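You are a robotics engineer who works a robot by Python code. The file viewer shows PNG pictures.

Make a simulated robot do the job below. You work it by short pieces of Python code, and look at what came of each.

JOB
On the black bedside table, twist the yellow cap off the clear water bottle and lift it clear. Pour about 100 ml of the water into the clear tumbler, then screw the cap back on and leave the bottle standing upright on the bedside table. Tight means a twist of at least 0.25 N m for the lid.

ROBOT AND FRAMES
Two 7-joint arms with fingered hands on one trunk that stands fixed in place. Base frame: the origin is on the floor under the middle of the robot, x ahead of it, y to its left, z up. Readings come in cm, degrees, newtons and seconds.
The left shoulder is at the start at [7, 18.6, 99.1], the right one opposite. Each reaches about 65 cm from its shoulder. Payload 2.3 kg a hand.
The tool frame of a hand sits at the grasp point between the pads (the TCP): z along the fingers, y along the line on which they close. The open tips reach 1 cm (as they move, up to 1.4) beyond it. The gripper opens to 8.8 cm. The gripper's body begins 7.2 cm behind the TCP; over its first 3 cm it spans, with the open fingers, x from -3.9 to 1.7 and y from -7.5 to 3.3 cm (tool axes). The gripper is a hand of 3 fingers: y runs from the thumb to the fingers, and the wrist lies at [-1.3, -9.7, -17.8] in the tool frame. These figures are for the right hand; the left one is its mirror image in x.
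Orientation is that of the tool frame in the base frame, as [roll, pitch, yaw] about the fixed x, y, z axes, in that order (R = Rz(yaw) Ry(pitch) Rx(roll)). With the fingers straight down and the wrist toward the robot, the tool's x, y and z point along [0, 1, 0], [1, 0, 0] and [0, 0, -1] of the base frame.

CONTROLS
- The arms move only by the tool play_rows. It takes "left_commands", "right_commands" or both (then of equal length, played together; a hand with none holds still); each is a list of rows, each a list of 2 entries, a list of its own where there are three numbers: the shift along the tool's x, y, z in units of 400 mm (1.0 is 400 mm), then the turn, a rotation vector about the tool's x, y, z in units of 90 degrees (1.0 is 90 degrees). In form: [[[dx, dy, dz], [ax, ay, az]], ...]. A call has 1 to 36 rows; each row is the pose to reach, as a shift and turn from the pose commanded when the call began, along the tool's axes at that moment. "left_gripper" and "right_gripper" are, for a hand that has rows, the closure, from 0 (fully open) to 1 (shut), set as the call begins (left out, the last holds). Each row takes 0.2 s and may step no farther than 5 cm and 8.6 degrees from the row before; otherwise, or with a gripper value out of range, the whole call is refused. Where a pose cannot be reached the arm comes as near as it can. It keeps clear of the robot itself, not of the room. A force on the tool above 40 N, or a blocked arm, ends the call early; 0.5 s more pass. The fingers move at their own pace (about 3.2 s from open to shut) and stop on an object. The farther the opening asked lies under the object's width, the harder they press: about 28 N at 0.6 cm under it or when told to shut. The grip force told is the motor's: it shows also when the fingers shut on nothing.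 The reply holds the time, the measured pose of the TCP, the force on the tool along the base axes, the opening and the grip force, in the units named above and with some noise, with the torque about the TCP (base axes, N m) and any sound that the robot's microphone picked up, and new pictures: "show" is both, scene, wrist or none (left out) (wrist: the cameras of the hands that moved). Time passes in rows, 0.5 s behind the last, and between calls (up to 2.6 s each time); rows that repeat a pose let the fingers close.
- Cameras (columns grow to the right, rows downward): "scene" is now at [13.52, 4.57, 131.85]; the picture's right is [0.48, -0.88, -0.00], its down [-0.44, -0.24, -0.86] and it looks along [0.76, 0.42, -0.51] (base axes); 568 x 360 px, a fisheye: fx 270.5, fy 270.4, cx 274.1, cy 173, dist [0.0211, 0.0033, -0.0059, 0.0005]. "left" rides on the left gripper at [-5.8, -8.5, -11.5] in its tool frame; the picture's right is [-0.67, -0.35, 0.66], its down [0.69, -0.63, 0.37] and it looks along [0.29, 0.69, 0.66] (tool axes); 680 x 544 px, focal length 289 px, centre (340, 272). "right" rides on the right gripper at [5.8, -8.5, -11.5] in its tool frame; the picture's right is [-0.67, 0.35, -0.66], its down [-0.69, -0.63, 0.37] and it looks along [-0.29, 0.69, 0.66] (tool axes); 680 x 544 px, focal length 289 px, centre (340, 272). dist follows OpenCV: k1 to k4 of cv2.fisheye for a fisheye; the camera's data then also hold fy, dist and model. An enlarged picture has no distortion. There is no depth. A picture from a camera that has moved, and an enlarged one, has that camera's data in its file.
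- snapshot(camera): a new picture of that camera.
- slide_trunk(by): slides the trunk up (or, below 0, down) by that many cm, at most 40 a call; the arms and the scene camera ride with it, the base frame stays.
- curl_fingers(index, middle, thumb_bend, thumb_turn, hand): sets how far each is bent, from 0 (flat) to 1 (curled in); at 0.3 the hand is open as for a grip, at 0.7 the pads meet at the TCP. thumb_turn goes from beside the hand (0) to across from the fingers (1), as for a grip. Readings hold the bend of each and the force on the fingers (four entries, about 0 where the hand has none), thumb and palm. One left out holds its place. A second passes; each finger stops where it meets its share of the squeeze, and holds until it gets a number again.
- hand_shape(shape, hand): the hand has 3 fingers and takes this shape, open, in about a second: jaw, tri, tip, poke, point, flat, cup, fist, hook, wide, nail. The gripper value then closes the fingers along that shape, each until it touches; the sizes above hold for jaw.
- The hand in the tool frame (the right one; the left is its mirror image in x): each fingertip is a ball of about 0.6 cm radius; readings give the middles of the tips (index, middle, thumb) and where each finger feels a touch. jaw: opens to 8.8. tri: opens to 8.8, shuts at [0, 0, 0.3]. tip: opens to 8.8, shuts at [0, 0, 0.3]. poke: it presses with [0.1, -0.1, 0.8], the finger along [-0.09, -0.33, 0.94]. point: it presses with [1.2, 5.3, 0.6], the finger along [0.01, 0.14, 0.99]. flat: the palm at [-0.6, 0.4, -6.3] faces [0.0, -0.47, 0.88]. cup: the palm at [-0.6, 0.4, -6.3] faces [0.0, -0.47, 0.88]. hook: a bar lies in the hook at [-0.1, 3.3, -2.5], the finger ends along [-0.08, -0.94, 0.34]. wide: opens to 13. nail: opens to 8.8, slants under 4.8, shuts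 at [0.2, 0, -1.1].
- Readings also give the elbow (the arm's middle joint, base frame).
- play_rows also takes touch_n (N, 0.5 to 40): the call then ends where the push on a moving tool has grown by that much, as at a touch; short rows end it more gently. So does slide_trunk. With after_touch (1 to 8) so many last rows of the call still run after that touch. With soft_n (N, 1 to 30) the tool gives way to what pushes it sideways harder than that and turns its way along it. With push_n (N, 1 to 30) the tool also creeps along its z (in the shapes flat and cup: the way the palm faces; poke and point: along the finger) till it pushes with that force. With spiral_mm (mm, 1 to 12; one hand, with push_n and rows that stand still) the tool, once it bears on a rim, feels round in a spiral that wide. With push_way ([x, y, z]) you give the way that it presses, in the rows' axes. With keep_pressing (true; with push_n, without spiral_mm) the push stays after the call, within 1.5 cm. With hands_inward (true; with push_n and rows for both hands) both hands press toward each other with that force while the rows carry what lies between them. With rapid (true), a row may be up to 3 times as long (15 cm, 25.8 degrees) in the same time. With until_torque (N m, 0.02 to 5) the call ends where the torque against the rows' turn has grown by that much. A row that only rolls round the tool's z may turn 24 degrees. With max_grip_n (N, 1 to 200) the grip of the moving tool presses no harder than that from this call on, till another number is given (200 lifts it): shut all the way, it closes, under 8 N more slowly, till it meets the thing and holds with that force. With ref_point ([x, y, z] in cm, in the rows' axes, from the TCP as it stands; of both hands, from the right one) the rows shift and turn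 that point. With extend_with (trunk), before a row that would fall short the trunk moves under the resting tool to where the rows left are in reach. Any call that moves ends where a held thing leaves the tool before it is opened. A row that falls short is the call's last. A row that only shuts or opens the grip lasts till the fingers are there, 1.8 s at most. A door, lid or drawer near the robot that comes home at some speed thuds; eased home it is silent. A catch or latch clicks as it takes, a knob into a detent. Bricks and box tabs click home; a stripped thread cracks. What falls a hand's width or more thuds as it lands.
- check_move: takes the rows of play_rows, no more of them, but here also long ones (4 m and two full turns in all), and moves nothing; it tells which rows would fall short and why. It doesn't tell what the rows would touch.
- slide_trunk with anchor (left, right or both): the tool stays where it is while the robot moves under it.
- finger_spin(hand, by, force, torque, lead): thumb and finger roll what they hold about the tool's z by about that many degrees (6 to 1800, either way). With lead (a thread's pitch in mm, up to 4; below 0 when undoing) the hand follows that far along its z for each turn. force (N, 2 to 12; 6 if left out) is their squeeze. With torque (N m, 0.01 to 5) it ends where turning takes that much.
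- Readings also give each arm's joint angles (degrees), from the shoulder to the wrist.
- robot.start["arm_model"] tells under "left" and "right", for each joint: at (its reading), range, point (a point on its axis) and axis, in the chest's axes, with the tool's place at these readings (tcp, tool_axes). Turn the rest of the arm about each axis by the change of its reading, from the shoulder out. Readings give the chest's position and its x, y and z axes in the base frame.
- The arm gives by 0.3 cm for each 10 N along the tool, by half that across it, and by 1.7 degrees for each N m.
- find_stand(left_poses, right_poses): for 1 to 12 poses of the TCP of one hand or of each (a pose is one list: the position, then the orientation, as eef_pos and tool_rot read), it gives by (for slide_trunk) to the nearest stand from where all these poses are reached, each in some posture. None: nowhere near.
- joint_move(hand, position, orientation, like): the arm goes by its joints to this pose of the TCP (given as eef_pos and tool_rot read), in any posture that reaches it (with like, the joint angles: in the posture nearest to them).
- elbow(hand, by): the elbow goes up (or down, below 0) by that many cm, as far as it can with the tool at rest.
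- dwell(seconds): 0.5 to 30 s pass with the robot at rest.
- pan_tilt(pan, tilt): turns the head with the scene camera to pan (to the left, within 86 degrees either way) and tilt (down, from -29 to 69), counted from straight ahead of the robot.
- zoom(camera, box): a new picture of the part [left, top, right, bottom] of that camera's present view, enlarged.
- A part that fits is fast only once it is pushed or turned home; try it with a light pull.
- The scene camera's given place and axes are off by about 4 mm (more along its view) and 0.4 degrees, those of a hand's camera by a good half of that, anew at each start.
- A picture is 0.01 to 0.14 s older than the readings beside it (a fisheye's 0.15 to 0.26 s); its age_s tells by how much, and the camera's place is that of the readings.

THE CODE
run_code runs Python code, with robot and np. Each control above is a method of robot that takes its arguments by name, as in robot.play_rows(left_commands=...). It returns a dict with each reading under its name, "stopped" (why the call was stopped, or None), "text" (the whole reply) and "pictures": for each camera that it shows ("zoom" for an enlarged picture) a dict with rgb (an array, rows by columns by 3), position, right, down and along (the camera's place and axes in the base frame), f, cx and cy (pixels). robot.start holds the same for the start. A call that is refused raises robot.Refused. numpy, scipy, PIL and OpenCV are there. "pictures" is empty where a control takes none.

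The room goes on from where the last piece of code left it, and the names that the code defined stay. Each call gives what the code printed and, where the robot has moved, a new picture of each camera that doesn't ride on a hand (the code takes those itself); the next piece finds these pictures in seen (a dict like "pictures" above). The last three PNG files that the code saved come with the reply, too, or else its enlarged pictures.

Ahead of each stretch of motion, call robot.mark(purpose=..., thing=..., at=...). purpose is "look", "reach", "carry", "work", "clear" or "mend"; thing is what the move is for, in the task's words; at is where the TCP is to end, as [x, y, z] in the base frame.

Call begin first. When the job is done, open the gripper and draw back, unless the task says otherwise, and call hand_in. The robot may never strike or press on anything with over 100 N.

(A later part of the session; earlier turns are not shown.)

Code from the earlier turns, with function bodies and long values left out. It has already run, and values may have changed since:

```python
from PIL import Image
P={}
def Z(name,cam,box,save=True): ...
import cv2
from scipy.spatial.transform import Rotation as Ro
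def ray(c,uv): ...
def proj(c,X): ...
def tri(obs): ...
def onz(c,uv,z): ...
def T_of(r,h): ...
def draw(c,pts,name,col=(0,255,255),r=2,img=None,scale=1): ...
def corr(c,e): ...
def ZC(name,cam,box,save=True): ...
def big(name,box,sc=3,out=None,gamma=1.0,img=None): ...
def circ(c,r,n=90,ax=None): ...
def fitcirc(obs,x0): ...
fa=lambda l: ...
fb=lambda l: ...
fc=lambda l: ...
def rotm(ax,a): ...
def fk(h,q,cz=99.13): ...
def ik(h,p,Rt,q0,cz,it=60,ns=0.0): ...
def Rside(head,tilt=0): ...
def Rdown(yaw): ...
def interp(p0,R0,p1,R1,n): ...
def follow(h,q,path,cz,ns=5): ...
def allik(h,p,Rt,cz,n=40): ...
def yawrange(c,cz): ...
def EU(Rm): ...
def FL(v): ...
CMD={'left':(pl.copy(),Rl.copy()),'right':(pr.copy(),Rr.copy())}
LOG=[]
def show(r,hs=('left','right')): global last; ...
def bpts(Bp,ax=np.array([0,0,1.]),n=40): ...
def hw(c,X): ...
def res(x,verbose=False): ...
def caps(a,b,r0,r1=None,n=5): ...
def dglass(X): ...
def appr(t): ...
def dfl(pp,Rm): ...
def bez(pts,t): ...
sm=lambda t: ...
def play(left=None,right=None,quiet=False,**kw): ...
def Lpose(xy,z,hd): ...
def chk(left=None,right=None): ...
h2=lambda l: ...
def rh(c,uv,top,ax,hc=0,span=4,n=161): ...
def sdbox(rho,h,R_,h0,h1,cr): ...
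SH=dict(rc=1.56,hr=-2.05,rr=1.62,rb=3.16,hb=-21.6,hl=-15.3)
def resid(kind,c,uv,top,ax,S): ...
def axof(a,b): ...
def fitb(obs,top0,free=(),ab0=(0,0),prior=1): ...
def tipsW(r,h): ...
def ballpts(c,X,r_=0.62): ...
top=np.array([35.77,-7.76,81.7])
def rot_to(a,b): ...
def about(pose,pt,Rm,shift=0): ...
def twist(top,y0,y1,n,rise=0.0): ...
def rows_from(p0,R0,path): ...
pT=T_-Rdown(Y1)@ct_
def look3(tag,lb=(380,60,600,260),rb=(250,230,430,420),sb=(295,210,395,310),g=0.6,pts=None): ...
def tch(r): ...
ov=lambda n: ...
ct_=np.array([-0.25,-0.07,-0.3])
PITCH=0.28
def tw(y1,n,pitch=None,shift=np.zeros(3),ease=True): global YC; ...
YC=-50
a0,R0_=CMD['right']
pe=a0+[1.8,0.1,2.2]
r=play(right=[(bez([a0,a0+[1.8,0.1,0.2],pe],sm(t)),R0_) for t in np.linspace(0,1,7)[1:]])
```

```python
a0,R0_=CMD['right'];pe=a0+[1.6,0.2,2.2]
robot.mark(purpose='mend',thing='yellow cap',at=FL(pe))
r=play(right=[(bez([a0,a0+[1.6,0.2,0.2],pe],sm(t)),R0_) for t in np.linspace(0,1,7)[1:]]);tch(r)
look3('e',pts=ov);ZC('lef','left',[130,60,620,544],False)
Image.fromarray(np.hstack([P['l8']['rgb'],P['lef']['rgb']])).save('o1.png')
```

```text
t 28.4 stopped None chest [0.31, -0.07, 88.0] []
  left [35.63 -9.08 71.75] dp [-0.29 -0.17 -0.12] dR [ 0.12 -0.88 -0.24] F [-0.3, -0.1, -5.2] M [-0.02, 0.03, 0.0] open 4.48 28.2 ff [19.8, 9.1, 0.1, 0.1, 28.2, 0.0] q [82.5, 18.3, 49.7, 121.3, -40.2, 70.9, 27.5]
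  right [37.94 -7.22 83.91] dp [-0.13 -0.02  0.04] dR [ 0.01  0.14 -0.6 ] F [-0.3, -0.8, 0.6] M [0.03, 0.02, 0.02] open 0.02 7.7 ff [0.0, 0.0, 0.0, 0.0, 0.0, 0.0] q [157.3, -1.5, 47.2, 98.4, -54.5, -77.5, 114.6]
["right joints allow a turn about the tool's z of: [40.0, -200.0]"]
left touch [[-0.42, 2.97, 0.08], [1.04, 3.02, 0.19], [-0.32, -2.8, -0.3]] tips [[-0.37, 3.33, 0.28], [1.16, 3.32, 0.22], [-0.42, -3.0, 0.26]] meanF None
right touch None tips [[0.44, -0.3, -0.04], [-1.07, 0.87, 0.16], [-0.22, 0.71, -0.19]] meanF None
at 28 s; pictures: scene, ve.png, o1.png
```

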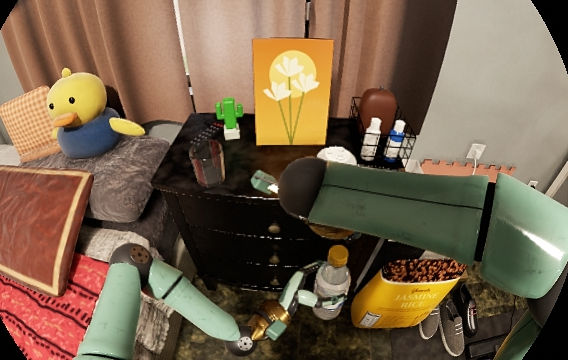

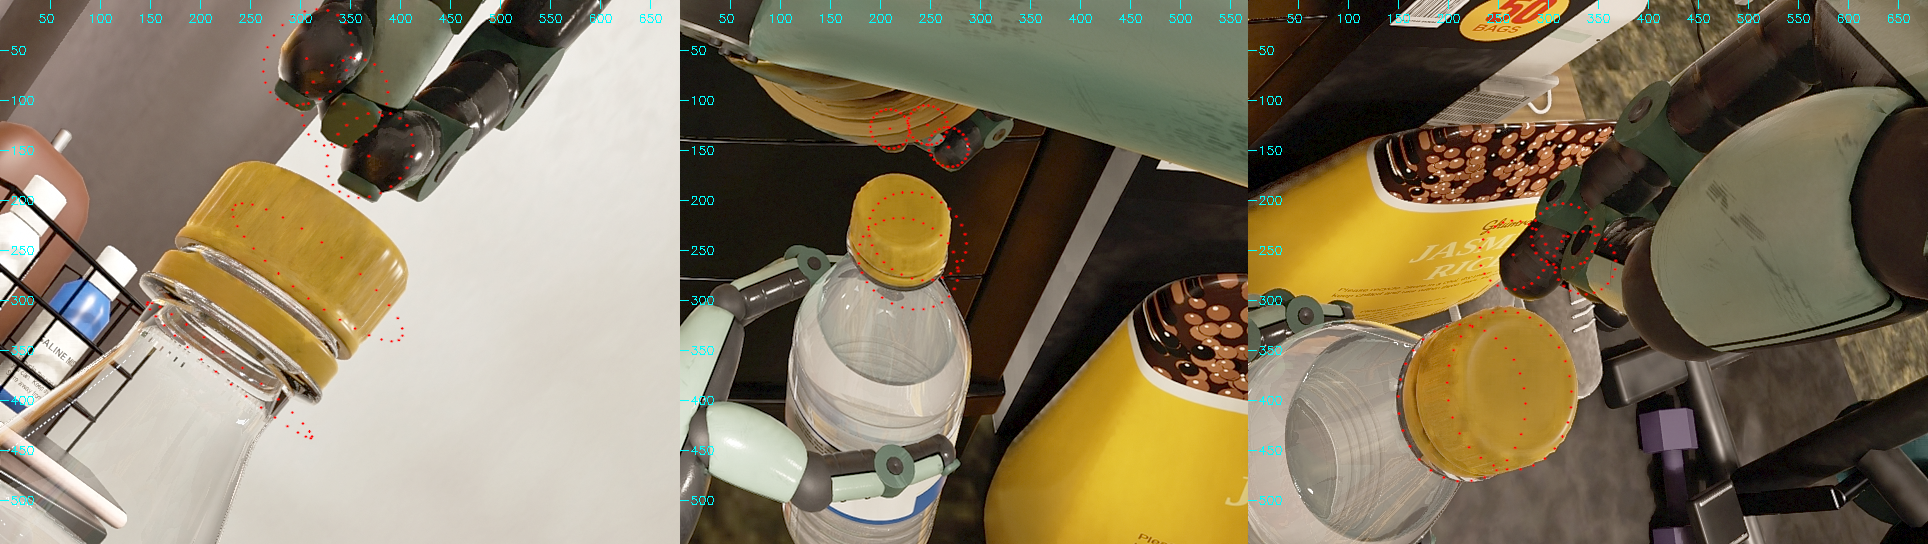

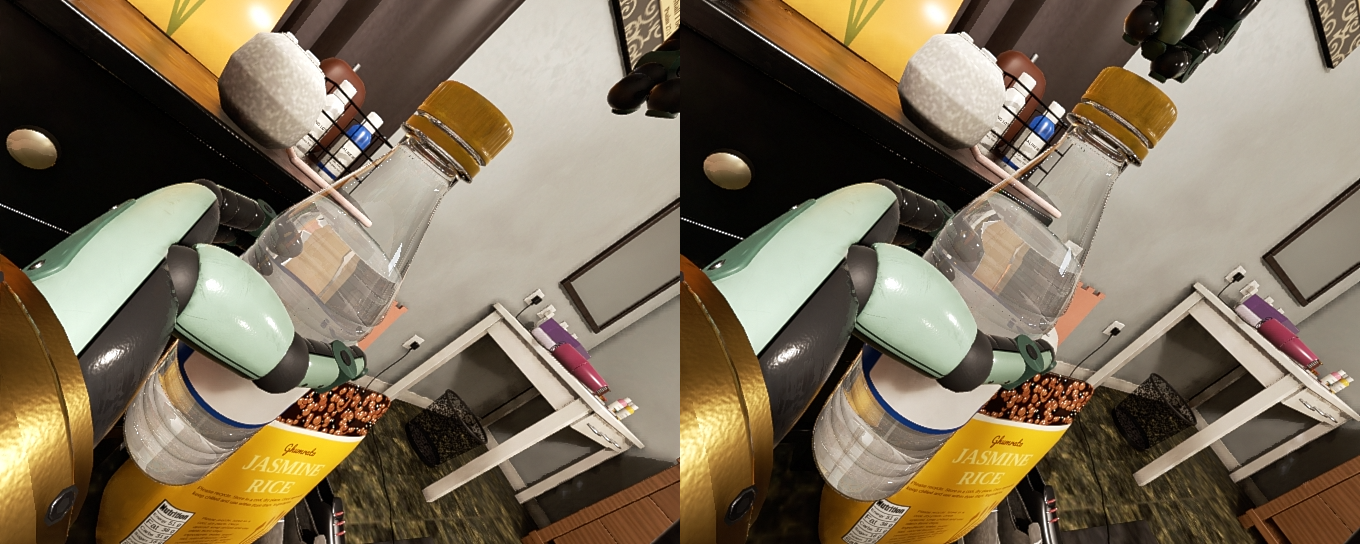

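```python
for r in LOG[4:]:
    print(r['clock'],r['left_bend'],r['right_bend'],r['left_moment'],r['right_moment'],[k for k in r if not k.startswith(('left_','right_'))])
print(robot.snapshot(camera='left')['text'])
ZC('lf','left',[390,100,550,240],False);ZC('sf','scene',[295,235,385,325],False)
Image.fromarray(np.hstack([big(n,(0,0,680,544),1,None,.7) for n in('l9','lf')])).save('o1.png')
Image.fromarray(np.hstack([big(n,(0,0,568,568),1,None,.7) for n in('s9','sc','sf')])).save('o2.png')
Image.fromarray(np.hstack([big('lc',(150,140,520,480),2,None,.5),big('rc',(150,100,520,440),2,None,.5)])).save('o3.png')
```

```text
11.3 [0.44, 0.43, 0.56, 0.99] [0.3, 0.3, 0.3, 0.97] [0.04, -0.01, -0.02] [0.03, 0.02, 0.01] ['stopped', 'text', 'clock', "left joints allow a turn about the tool's z of", 'trunk travel left (down, up)', 'chest position', 'chest axes', 'head pan, tilt', 'pictures']
13.5 [0.45, 0.45, 0.6, 1.0] [0.3, 0.3, 0.3, 0.97] [-0.03, -0.03, 0.04] [0.05, 0.0, 0.0] ['stopped', 'text', 'clock', "left joints allow a turn about the tool's z of", 'trunk travel left (down, up)', 'chest position', 'chest axes', 'head pan, tilt', 'pictures']
19.3 [0.46, 0.45, 0.57, 1.0] [0.41, 0.42, 0.42, 0.99] [-0.03, -0.04, -0.02] [-0.01, 0.01, -0.02] ['stopped', 'text', 'clock', "left joints allow a turn about the tool's z of", "right joints allow a turn about the tool's z of", 'trunk travel left (down, up)', 'chest position', 'chest axes', 'head pan, tilt', 'pictures']
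21.4 [0.46, 0.45, 0.59, 1.0] [0.48, 0.48, 0.48, 1.0] [-0.03, -0.01, 0.02] [0.01, 0.01, 0.01] ['stopped', 'text', 'clock', "left joints allow a turn about the tool's z of", "right joints allow a turn about the tool's z of", 'trunk travel left (down, up)', 'chest position', 'chest axes', 'head pan, tilt', 'pictures']
23.5 [0.46, 0.45, 0.58, 1.0] [0.61, 0.6, 0.58, 1.0] [-0.05, -0.05, 0.05] [-0.03, 0.01, 0.03] ['stopped', 'text', 'clock', "right joints allow a turn about the tool's z of", 'trunk travel left (down, up)', 'chest position', 'chest axes', 'head pan, tilt', 'pictures']
25.8 [0.47, 0.45, 0.6, 1.0] [0.72, 0.66, 0.72, 1.0] [-0.04, -0.62, 0.07] [-0.01, 0.06, 0.04] ['stopped', 'text', 'clock', "right joints allow a turn about the tool's z of", 'trunk travel left (down, up)', 'chest position', 'chest axes', 'head pan, tilt', 'pictures']
26.8 [0.47, 0.46, 0.57, 0.99] [0.73, 0.66, 0.75, 1.0] [0.04, -0.64, 0.06] [0.01, -0.02, 0.08] ['stopped', 'text', 'clock', "right joints allow a turn about the tool's z of", 'trunk travel left (down, up)', 'chest position', 'chest axes', 'head pan, tilt', 'stopped in row 1 (right hand)', 'pictures']
28.4 [0.46, 0.46, 0.55, 0.97] [0.73, 0.69, 0.75, 1.0] [-0.02, 0.03, 0.0] [0.03, 0.02, 0.02] ['stopped', 'text', 'clock', "right joints allow a turn about the tool's z of", 'trunk travel left (down, up)', 'chest position', 'chest axes', 'head pan, tilt', 'pictures']
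taken
at 28 s; pictures: o1.png, o2.png, o3.png
```

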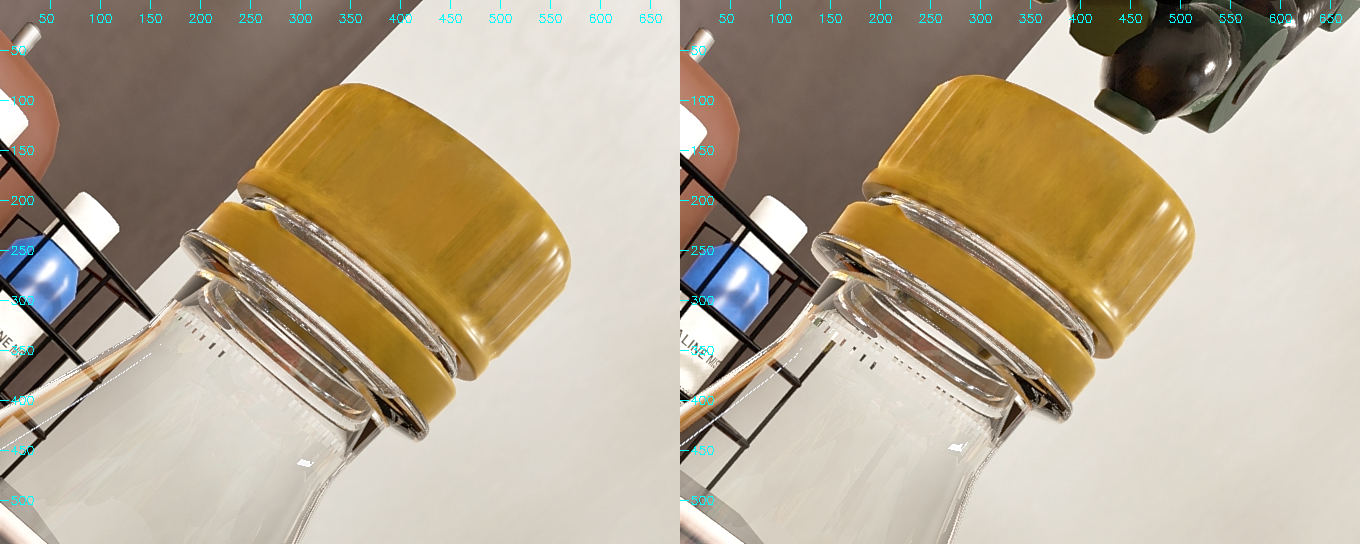

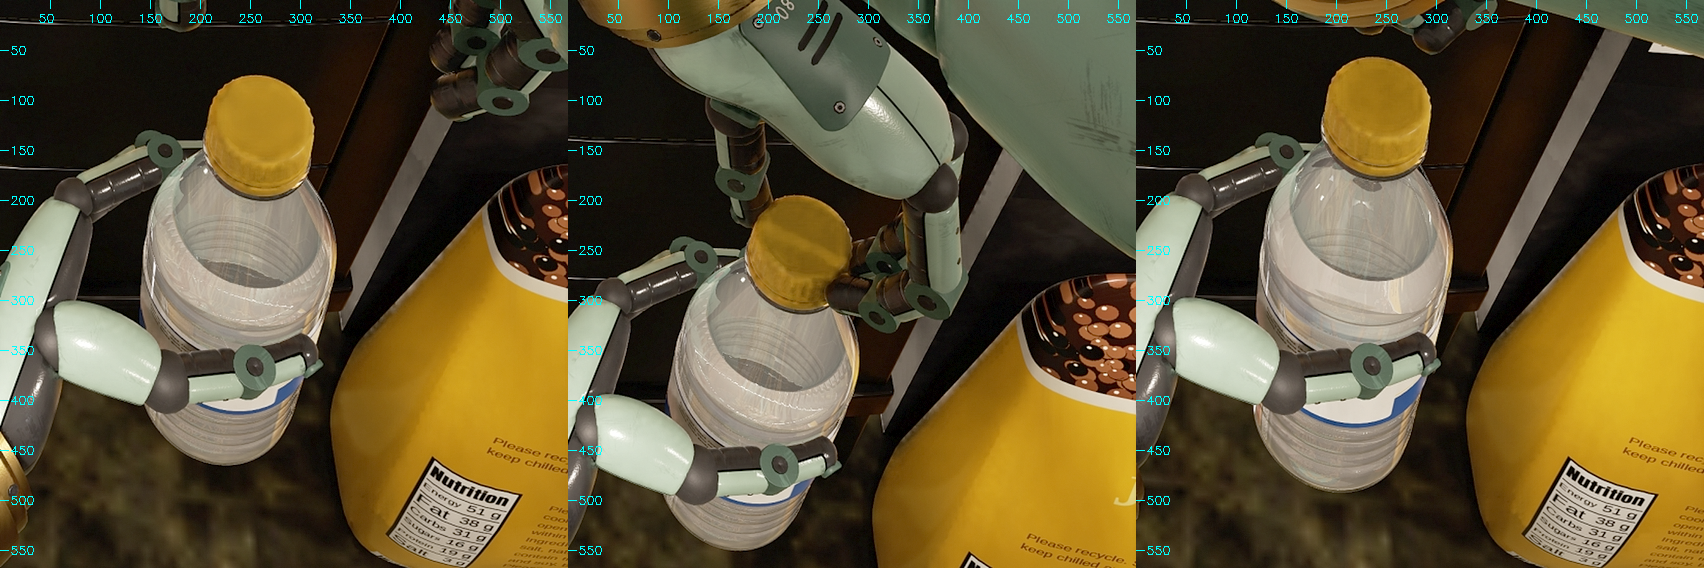

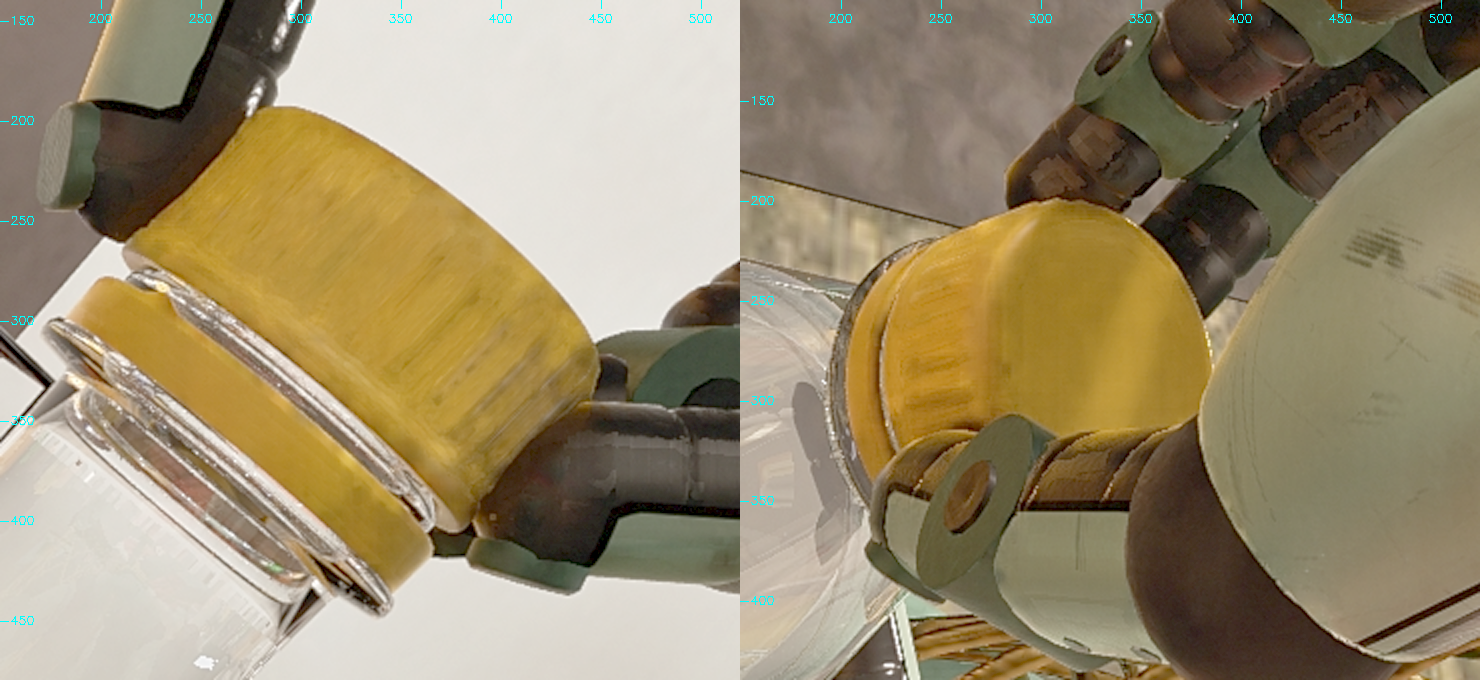

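```python
from scipy.ndimage import map_coordinates,gaussian_filter
def ymask(n):
    im=P[n]['rgb'].astype(float);im=np.dstack([gaussian_filter(im[...,i],1) for i in range(3)]);r_,g_,b_=im.transpose(2,0,1)
    return ((b_<0.5*g_)&(r_>55)&(g_>0.5*r_)&(g_<0.97*r_)).astype(np.uint8)
def cap_pts(n,top,ax,tol=0.25,hmin=-1.1,N=40):
    m=cv2.morphologyEx(ymask(n),cv2.MORPH_OPEN,np.ones((5,5),np.uint8));cs,_=cv2.findContours(m,cv2.RETR_EXTERNAL,cv2.CHAIN_APPROX_NONE)
    u=proj(n,top-.6*ax)[0];c=max(cs,key=lambda c:cv2.pointPolygonTest(c,(float(u[0]),float(u[1])),True))
    hull=cv2.convexHull(c);out=[]
    for uv in c[::4,0]:
        if cv2.pointPolygonTest(hull,(float(uv[0]),float(uv[1])),True)>3: continue
        rho,h=rh(n,uv,top,ax,-.7,2.5)
        a=rho-(SH['rc']-.2);b=np.abs(h+1.0)-0.8;d=np.hypot(np.maximum(a,0),np.maximum(b,0))+np.minimum(np.maximum(a,b),0)-.2
        if abs(d.min())<tol and h[d.argmin()]>hmin: out.append(tuple(map(float,uv)))
    return out[::max(1,len(out)//N)]
def capov(top,ax,full=True):
    L_=[circ(top-.2*ax,1.56,30,ax),circ(top-1.35*ax,1.58,30,ax),circ(top+SH['hr']*ax,1.64,30,ax)]
    if full: L_+=[circ(top+SH['hl']*ax,3.2,40,ax),circ(top+(SH['hb']+.3)*ax,3.1,40,ax)]
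    return np.vstack(L_)
def sheet(names,pts=None,out='o1',g=.65):
    Image.fromarray(np.hstack([big(n,(0,0,P[n]['rgb'].shape[1],544),1,None,g,None if pts is None else draw(n,pts,None,r=.8,col=(255,0,0))) for n in names])).save(out+'.png')
man=[('body','sf',[(118,420),(140,465),(205,492),(255,470),(275,430),(300,340),(122,290)]),('label','sf',[(170,413),(200,425),(235,428),(270,418)]),
('body','lef',[(135,440),(150,482),(190,500),(230,482),(262,440),(150,400)]),('label','lef',[(178,370),(195,405),(230,427),(265,430)])]
top=np.array([36.2,-7.4,81.9]);ax=axof(.06,.02)
for tol in(.6,.25,.15):
    ob=[('cap',n,cap_pts(n,top,ax,tol)) for n in('lf','sf','re')]
    top,ax,_,sd=fitb(ob+man,top,ab0=ax[:2]);print(top,np.degrees(ax[:2]),sd,[len(o[2]) for o in ob])
for cs in(('lf','lef'),('sf','re'),('lf','lef','sf')):
    t_,a_,_,sd=fitb([o for o in ob+man if o[1] in cs],top,ab0=ax[:2]);print(cs,t_,np.degrees(a_[:2]),sd)
sheet(['lef','sf','re'],capov(top,ax))
```

```text
[35.91 -7.33 82.07] [2.03 3.75] 4.963481869411662 [58, 46, 70]
[35.9  -7.34 82.05] [2.1  3.67] 4.696943813865248 [53, 41, 69]
[35.88 -7.38 82.04] [2.23 3.29] 3.044855181895938 [53, 13, 69]
('lf', 'lef') [36.1  -7.46 82.06] [2.76 2.56] 0.95858265883733
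('sf', 're') [35.9  -7.17 82.39] [3.47 3.67] 1.666511955518153
('lf', 'lef', 'sf') [35.98 -7.34 82.02] [2.97 3.23] 2.11429371608366
at 28 s; pictures: o1.png
```

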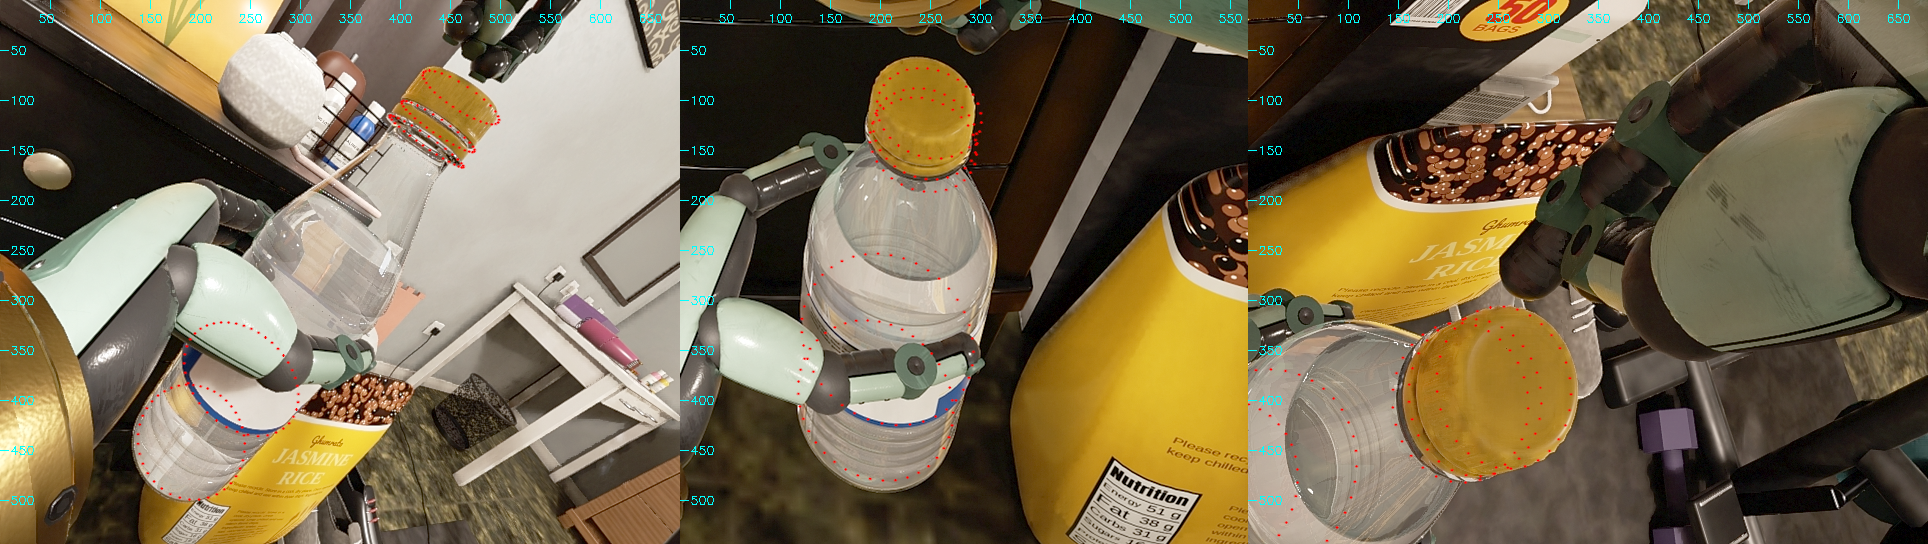

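```python
def fitL(n,top0,ax0,man=(),prior=0.01):
    t_=np.array(top0,float);a_=ax0
    for tol in(.5,.2,.1):
        ob=[('cap',n,cap_pts(n,t_,a_,tol))];t_,a_,_,sd=fitb(ob+list(man),t_,ab0=ax0[:2]/ax0[2],prior=prior)
    return t_,a_,sd
ZUP=np.array([0,0,1.])
tb_,_,sd=fitL('lb',[35.65,-7.7,82],ZUP);tc_,_,sd2=fitL('lc',[35.65,-7.7,82],ZUP);print(tb_,sd,tc_,sd2,pT)
top=np.array([36.1,-7.46,82.06]);ax=axof(np.radians(2.9),np.radians(2.8))
CMD['left']=T_of(last,'left')
rv=Ro.from_matrix(rot_to(ax,ZUP)).as_rotvec();N=14;ts=np.linspace(0,1,N+1)[1:]
lp=[about(CMD['left'],top,Ro.from_rotvec(rv*sm(min(1,t*1.6))).as_matrix(),(tb_-top)*sm(min(1,t*1.6))) for t in ts]
a0=CMD['right'][0];pT2=pT+Rdown(-120)@np.array([-0.1,0,0.05])
rp=[]
for t in ts:
    u=sm(min(1,t/0.7));v=sm(max(0,(t-0.6)/0.4));pp=a0+(pT2-a0)*np.array([u,u,v]);rp.append((pp,Rdown(-50-70*sm(t))))
t=chk(lp,rp);print(t)
if t.startswith('every'):
    robot.mark(purpose='mend',thing='yellow cap',at=FL(pT2))
    r=play(lp,rp,right_gripper=0.5);YC=-120;tch(r)
    top=tb_;look3('g',pts=ov);print(fitL('lg',top,ZUP))
```

```text
[35.68 -7.88 82.02] 0.5805357447188843 [35.61 -7.74 82.06] 0.8222724376795997 [36.11 -7.87 81.53]
every row is in reach
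left fingertips at the last pose, as now bent (base frame): [[39.1, -8.8, 72.2], [39.2, -8.6, 70.8], [32.8, -9.6, 71.8]]
right fingertips at the last pose, as now bent (base frame): [[36.3, -7.9, 81.5], [34.5, -8.2, 81.3], [35.3, -8.4, 81.7]]
t 31.5 stopped None chest [0.35, -0.04, 88.01] []
  left [35.7  -8.82 71.67] dp [-0.04  0.17  0.04] dR [0.16 0.17 0.01] F [-0.6, 0.2, -5.2] M [-0.06, -0.01, 0.0] open 4.52 27.7 ff [18.8, 10.0, 0.0, 0.0, 29.1, 0.1] q [83.9, 18.0, 48.8, 121.8, -39.5, 71.6, 24.2]
  right [35.66 -7.87 81.58] dp [-0.36 -0.05  0.1 ] dR [-0.09  0.05 -0.8 ] F [-0.2, -0.3, -0.2] M [-0.03, 0.01, 0.0] open 4.38 0.1 ff [0.0, 0.0, 0.1, 0.1, 0.0, 0.0] q [141.2, -16.5, 30.5, 66.2, -22.1, -106.8, 156.8]
["left joints allow a turn about the tool's z of: [310.0, -90.0]", "right joints allow a turn about the tool's z of: [20.0, -300.0]"]
left touch [[-0.42, 3.04, 0.05], [0.99, 3.08, 0.22], [0.14, -2.76, -0.2]] tips [[-0.46, 3.26, 0.27], [1.03, 3.37, 0.32], [0.14, -3.02, 0.19]] meanF None
right touch None tips [[0.51, 2.79, 0.36], [-1.02, 2.86, 0.34], [0.03, -2.89, 0.22]] meanF None
(array([34.9 , -8.13, 81.81]), array([-0.08, -0.04,  1.  ]), np.float64(1.3255029424803118))
at 31 s; pictures: scene, vg.png
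```

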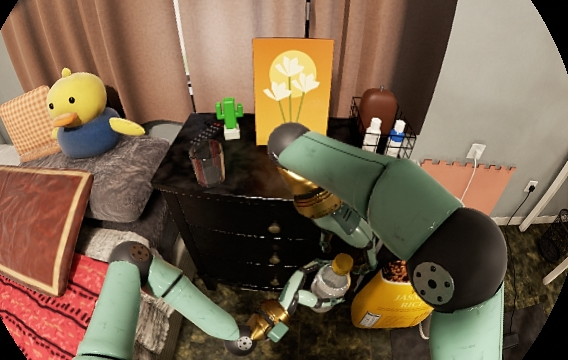

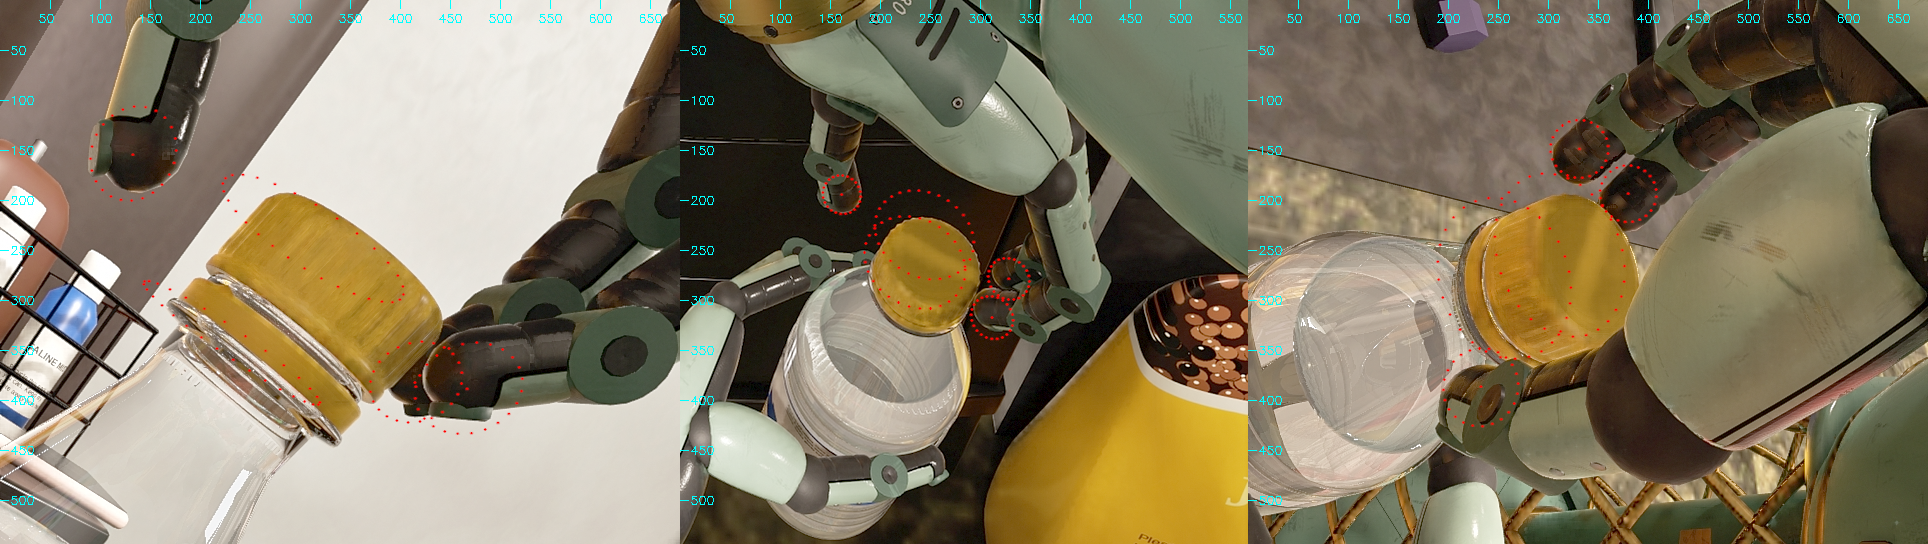

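```python
ZC('lgf','left',[130,60,620,544],False)
def label_pts(n,top,ax,tol=0.5):
    im=P[n]['rgb'].astype(float);r_,g_,b_=im.transpose(2,0,1);m=((b_>1.7*r_+8)&(b_>1.25*g_)&(b_>30)).astype(float)
    out=[];c0=top+SH['hl']*ax
    for X in circ(c0,3.2,48,ax):
        nrm=(X-c0)/3.2;v=P[n]['position']-X;v/=np.linalg.norm(v)
        if nrm@v<0.15: continue
        hs=np.linspace(-tol*1.6,tol*1.6,81);uv=proj(n,X+np.outer(hs,ax));val=map_coordinates(m,[uv[:,1],uv[:,0]],order=1)
        i=np.flatnonzero(val>0.5)
        if len(i)>3 and i[0]>2: out.append(tuple(uv[i[0]]))
    return out
def measure(tag,top0,ax0,scene=True):
    ZC('lm'+tag,'left',[380,60,600,260],False);ZC('ln'+tag,'left',[160,300,400,520],False)
    t_,a_=np.array(top0,float),ax0
    for tol in(.5,.2,.1):
        ob=[('cap','lm'+tag,cap_pts('lm'+tag,t_,a_,tol)),('label','ln'+tag,label_pts('ln'+tag,t_,a_,tol+.2)*3)]
        t_,a_,_,sd=fitb(ob,t_,ab0=a_[:2]/a_[2])
    p_,R_=T_of(last,'left')
    print('top',t_,'lean',np.degrees(a_[:2]),'sd',round(sd,2),[len(o[2]) for o in ob],'in left tool',R_.T@(t_-p_),np.degrees(R_.T@a_)[1:])
    return t_,a_
t_,a_=measure('g',[34.9,-8.13,81.8],axof(-.08,-.04))
sheet(['lmg','lng','sg'],capov(t_,a_))
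```

```text
top [34.91 -8.15 81.82] lean [-4.65 -2.25] sd 0.26 [42, 45] in left tool [-9.99  0.08 -2.05] [-0.55 -5.67]
at 31 s; pictures: o1.png
```

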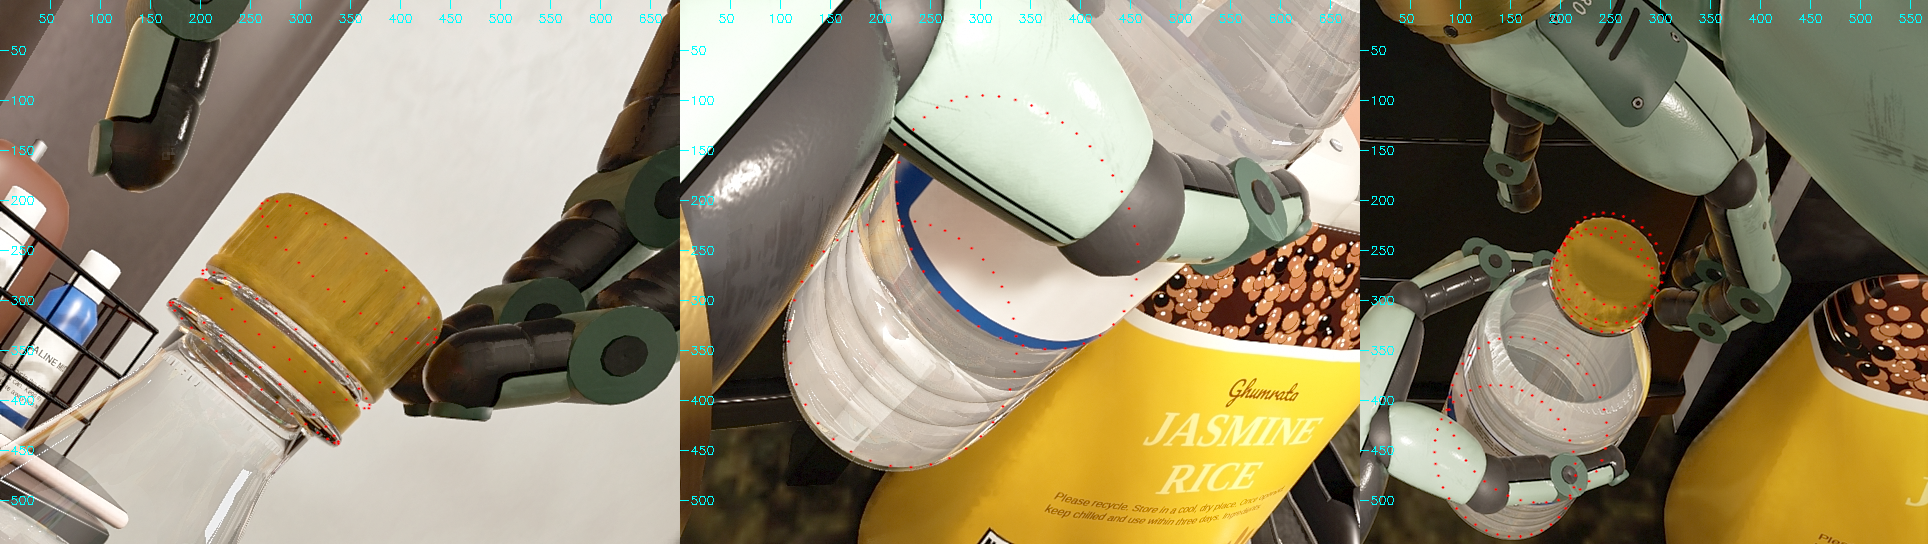

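```python
def upright(t_,a_,goal,n):
    rv=Ro.from_matrix(rot_to(a_,ZUP)).as_rotvec()
    return [about(CMD['left'],t_,Ro.from_rotvec(rv*sm(t)).as_matrix(),(np.array(goal)-t_)*sm(t)) for t in np.linspace(0,1,n+1)[1:]]
top=np.array([35.38,-7.82,82.12])
r=play(left=upright(t_,a_,top,4));t_,a_=measure('h',top,ZUP)
if np.linalg.norm(t_-top)<0.25:
    r=play(right=[CMD['right']]*7,right_gripper=1.0,max_grip_n=200);tch(r);t_,a_=measure('i',top,ZUP)
look3('h',pts=lambda n:capov(t_,a_))
```

```text
t 32.7 stopped None chest [0.35, -0.04, 88.01] []
  left [35.47 -8.86 71.98] dp [0.09 0.2  0.04] dR [-0.05  0.16 -0.06] F [-0.1, 0.3, -5.6] M [-0.05, 0.01, 0.02] open 4.52 27.6 ff [18.9, 10.2, 0.0, 0.0, 28.9, 0.0] q [83.8, 18.8, 50.2, 123.5, -37.4, 70.5, 26.9]
  right [35.68 -7.87 81.59] dp [-0.34 -0.05  0.11] dR [ 0.  -0.  -0.7] F [1.0, 0.6, 0.3] M [-0.02, -0.03, 0.02] open 4.38 0.1 ff [0.1, 0.0, 0.0, 0.0, 0.1, 0.0] q [141.2, -16.5, 30.5, 66.2, -22.2, -106.8, 156.7]
["left joints allow a turn about the tool's z of: [310.0, -90.0]"]
top [35.31 -7.76 82.02] lean [ 0.17 -0.27] sd 0.27 [41, 45] in left tool [-9.89 -0.11 -2.06] [-0.44 -5.18]
t 35.2 stopped None chest [0.35, -0.04, 88.01] []
  left [35.48 -8.84 71.99] dp [0.1  0.22 0.05] dR [-0.02 -0.   -0.07] F [-0.7, 0.9, -4.5] M [-0.04, -0.07, -0.01] open 4.52 28.1 ff [18.4, 10.2, 0.0, 0.0, 28.5, 0.0] q [83.7, 18.8, 50.2, 123.5, -37.6, 70.5, 26.9]
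  right [35.68 -7.88 81.59] dp [-0.34 -0.06  0.11] dR [-0.09  0.05 -0.7 ] F [0.7, -0.1, 0.4] M [-0.01, 0.01, 0.03] open 2.13 19.5 ff [10.2, 7.5, 0.0, 0.0, 16.3, 0.0] q [141.2, -16.6, 30.5, 66.2, -22.2, -106.8, 156.7]
["right joints allow a turn about the tool's z of: [20.0, -300.0]"]
left touch [[-0.35, 2.94, 0.11], [1.0, 3.03, 0.2], [0.1, -2.75, -0.14]] tips [[-0.46, 3.26, 0.27], [1.03, 3.37, 0.32], [0.14, -3.02, 0.19]] meanF [-0.43, 0.21, -4.84]
right touch [[0.33, 1.35, 0.3], [-0.86, 1.38, 0.28], [-0.1, -1.63, 0.21]] tips [[0.51, 1.51, 0.26], [-0.88, 1.73, 0.35], [-0.04, -1.86, 0.28]] meanF [0.53, -0.24, 0.07]
top [35.31 -7.41 81.94] lean [-0.23  1.11] sd 0.42 [78, 45] in left tool [-9.77 -0.05 -2.39] [-0.49 -6.6 ]
at 35 s; pictures: scene, vh.png
```

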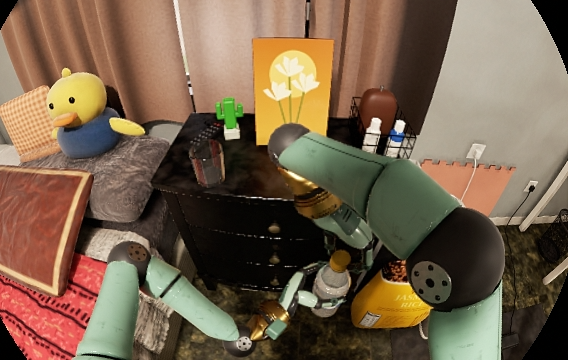

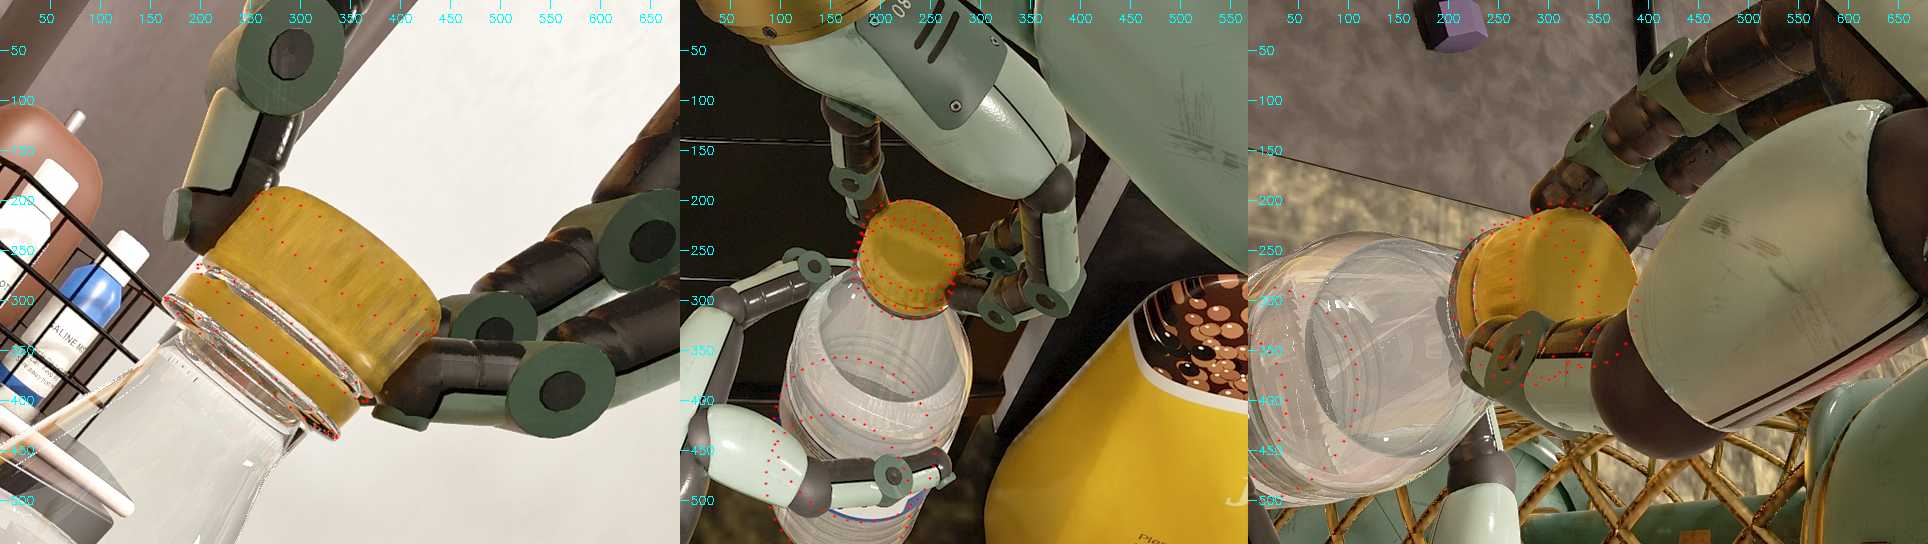

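```python
robot.mark(purpose='work',thing='yellow cap',at=FL(CMD['right'][0]))
ct_=np.array([-0.25,-0.1,-0.3])
r=play(right=tw(-104,5,pitch=0,ease=False));YC=-104;tch(r);t_,a_=measure('j',t_,a_);look3('j',pts=lambda n:capov(t_,a_))
```

```text
t 36.8 stopped None chest [0.34, -0.03, 88.01] []
  left [35.49 -8.83 71.99] dp [0.11 0.23 0.05] dR [-0.01 -0.05  0.13] F [-1.9, 0.0, -4.7] M [-0.06, -0.04, 0.12] open 4.52 27.9 ff [17.9, 10.4, 0.0, 0.1, 29.1, 0.1] q [83.6, 18.7, 50.2, 123.5, -37.5, 70.8, 26.8]
  right [35.98 -7.72 81.46] dp [-0.09  0.05 -0.02] dR [-0.17  0.15 -0.6 ] F [1.6, -1.4, 0.5] M [-0.01, -0.01, -0.15] open 2.16 27.7 ff [16.0, 9.5, 0.0, 0.0, 26.0, 0.1] q [146.2, -16.2, 34.2, 74.8, -28.5, -99.6, 146.5]
["right joints allow a turn about the tool's z of: [40.0, -280.0]"]
left touch [[-0.43, 3.01, 0.07], [1.0, 3.06, 0.23], [-0.02, -2.82, -0.34]] tips [[-0.46, 3.26, 0.27], [1.03, 3.37, 0.32], [0.0, -3.04, 0.19]] meanF None
right touch [[-0.07, 1.28, 0.23], [-1.02, 1.32, 0.33], [0.18, -1.56, 0.16]] tips [[0.08, 1.63, 0.22], [-1.04, 1.62, 0.23], [0.38, -1.81, 0.25]] meanF None
top [35.17 -7.36 82.08] lean [-0.44  2.04] sd 0.51 [43, 45] in left tool [-9.9  -0.18 -2.46] [-0.53 -7.55]
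at 37 s; pictures: scene, vj.png
```

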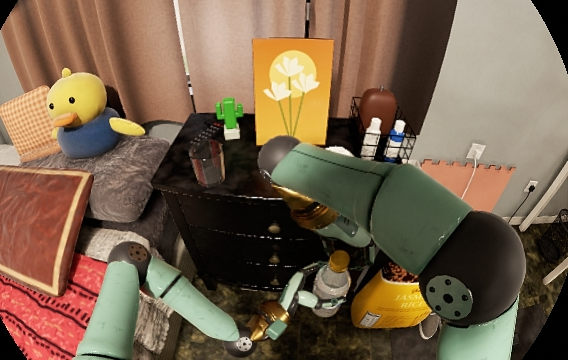

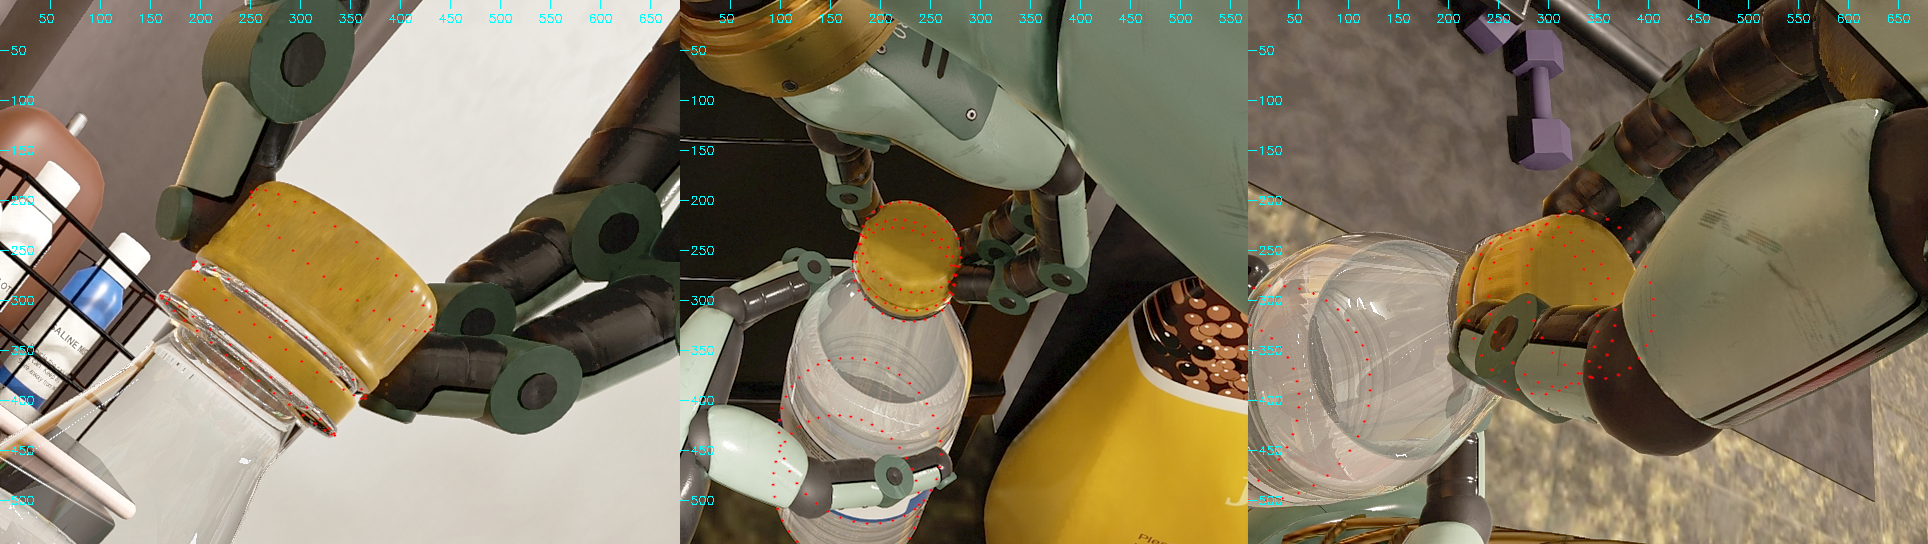

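```python
r=play(right=tw(-101,5,pitch=0,ease=False));YC=-101;tch(r);t_,a_=measure('j',t_,a_);look3('k',pts=lambda n:capov(t_,a_))
```

```text
t 38.0 stopped None chest [0.33, -0.03, 88.01] []
  left [35.47 -8.83 71.99] dp [0.09 0.23 0.05] dR [-0.07 -0.24  0.32] F [-3.1, 1.0, -5.6] M [-0.05, -0.2, 0.31] open 4.52 27.8 ff [16.8, 10.3, 0.0, 0.0, 31.1, 0.0] q [83.4, 18.6, 50.2, 123.5, -37.5, 71.4, 26.4]
  right [35.93 -7.89 81.46] dp [-0.15 -0.14 -0.02] dR [-0.18  0.14 -1.1 ] F [2.0, 0.1, 0.5] M [-0.01, 0.0, -0.28] open 2.05 27.9 ff [9.6, 11.7, 0.0, 0.0, 26.0, 0.0] q [147.0, -16.0, 34.7, 76.2, -29.5, -98.4, 144.9]
["right joints allow a turn about the tool's z of: [10.0, -280.0]"]
left touch [[-0.38, 2.97, 0.33], [0.94, 3.09, 0.24], [0.13, -2.8, -0.3]] tips [[-0.46, 3.26, 0.27], [1.03, 3.37, 0.32], [0.17, -2.96, 0.25]] meanF None
right touch [[0.38, 1.04, 0.2], [-0.86, 1.5, 0.32], [-0.1, -1.38, 0.16]] tips [[0.5, 1.21, 0.16], [-0.9, 1.84, 0.28], [0.12, -1.71, 0.17]] meanF None
top [35.06 -7.62 82.07] lean [-1.77  0.47] sd 0.92 [68, 42] in left tool [-9.91 -0.27 -2.2 ] [-1.86 -6.09]
at 38 s; pictures: scene, vk.png
```

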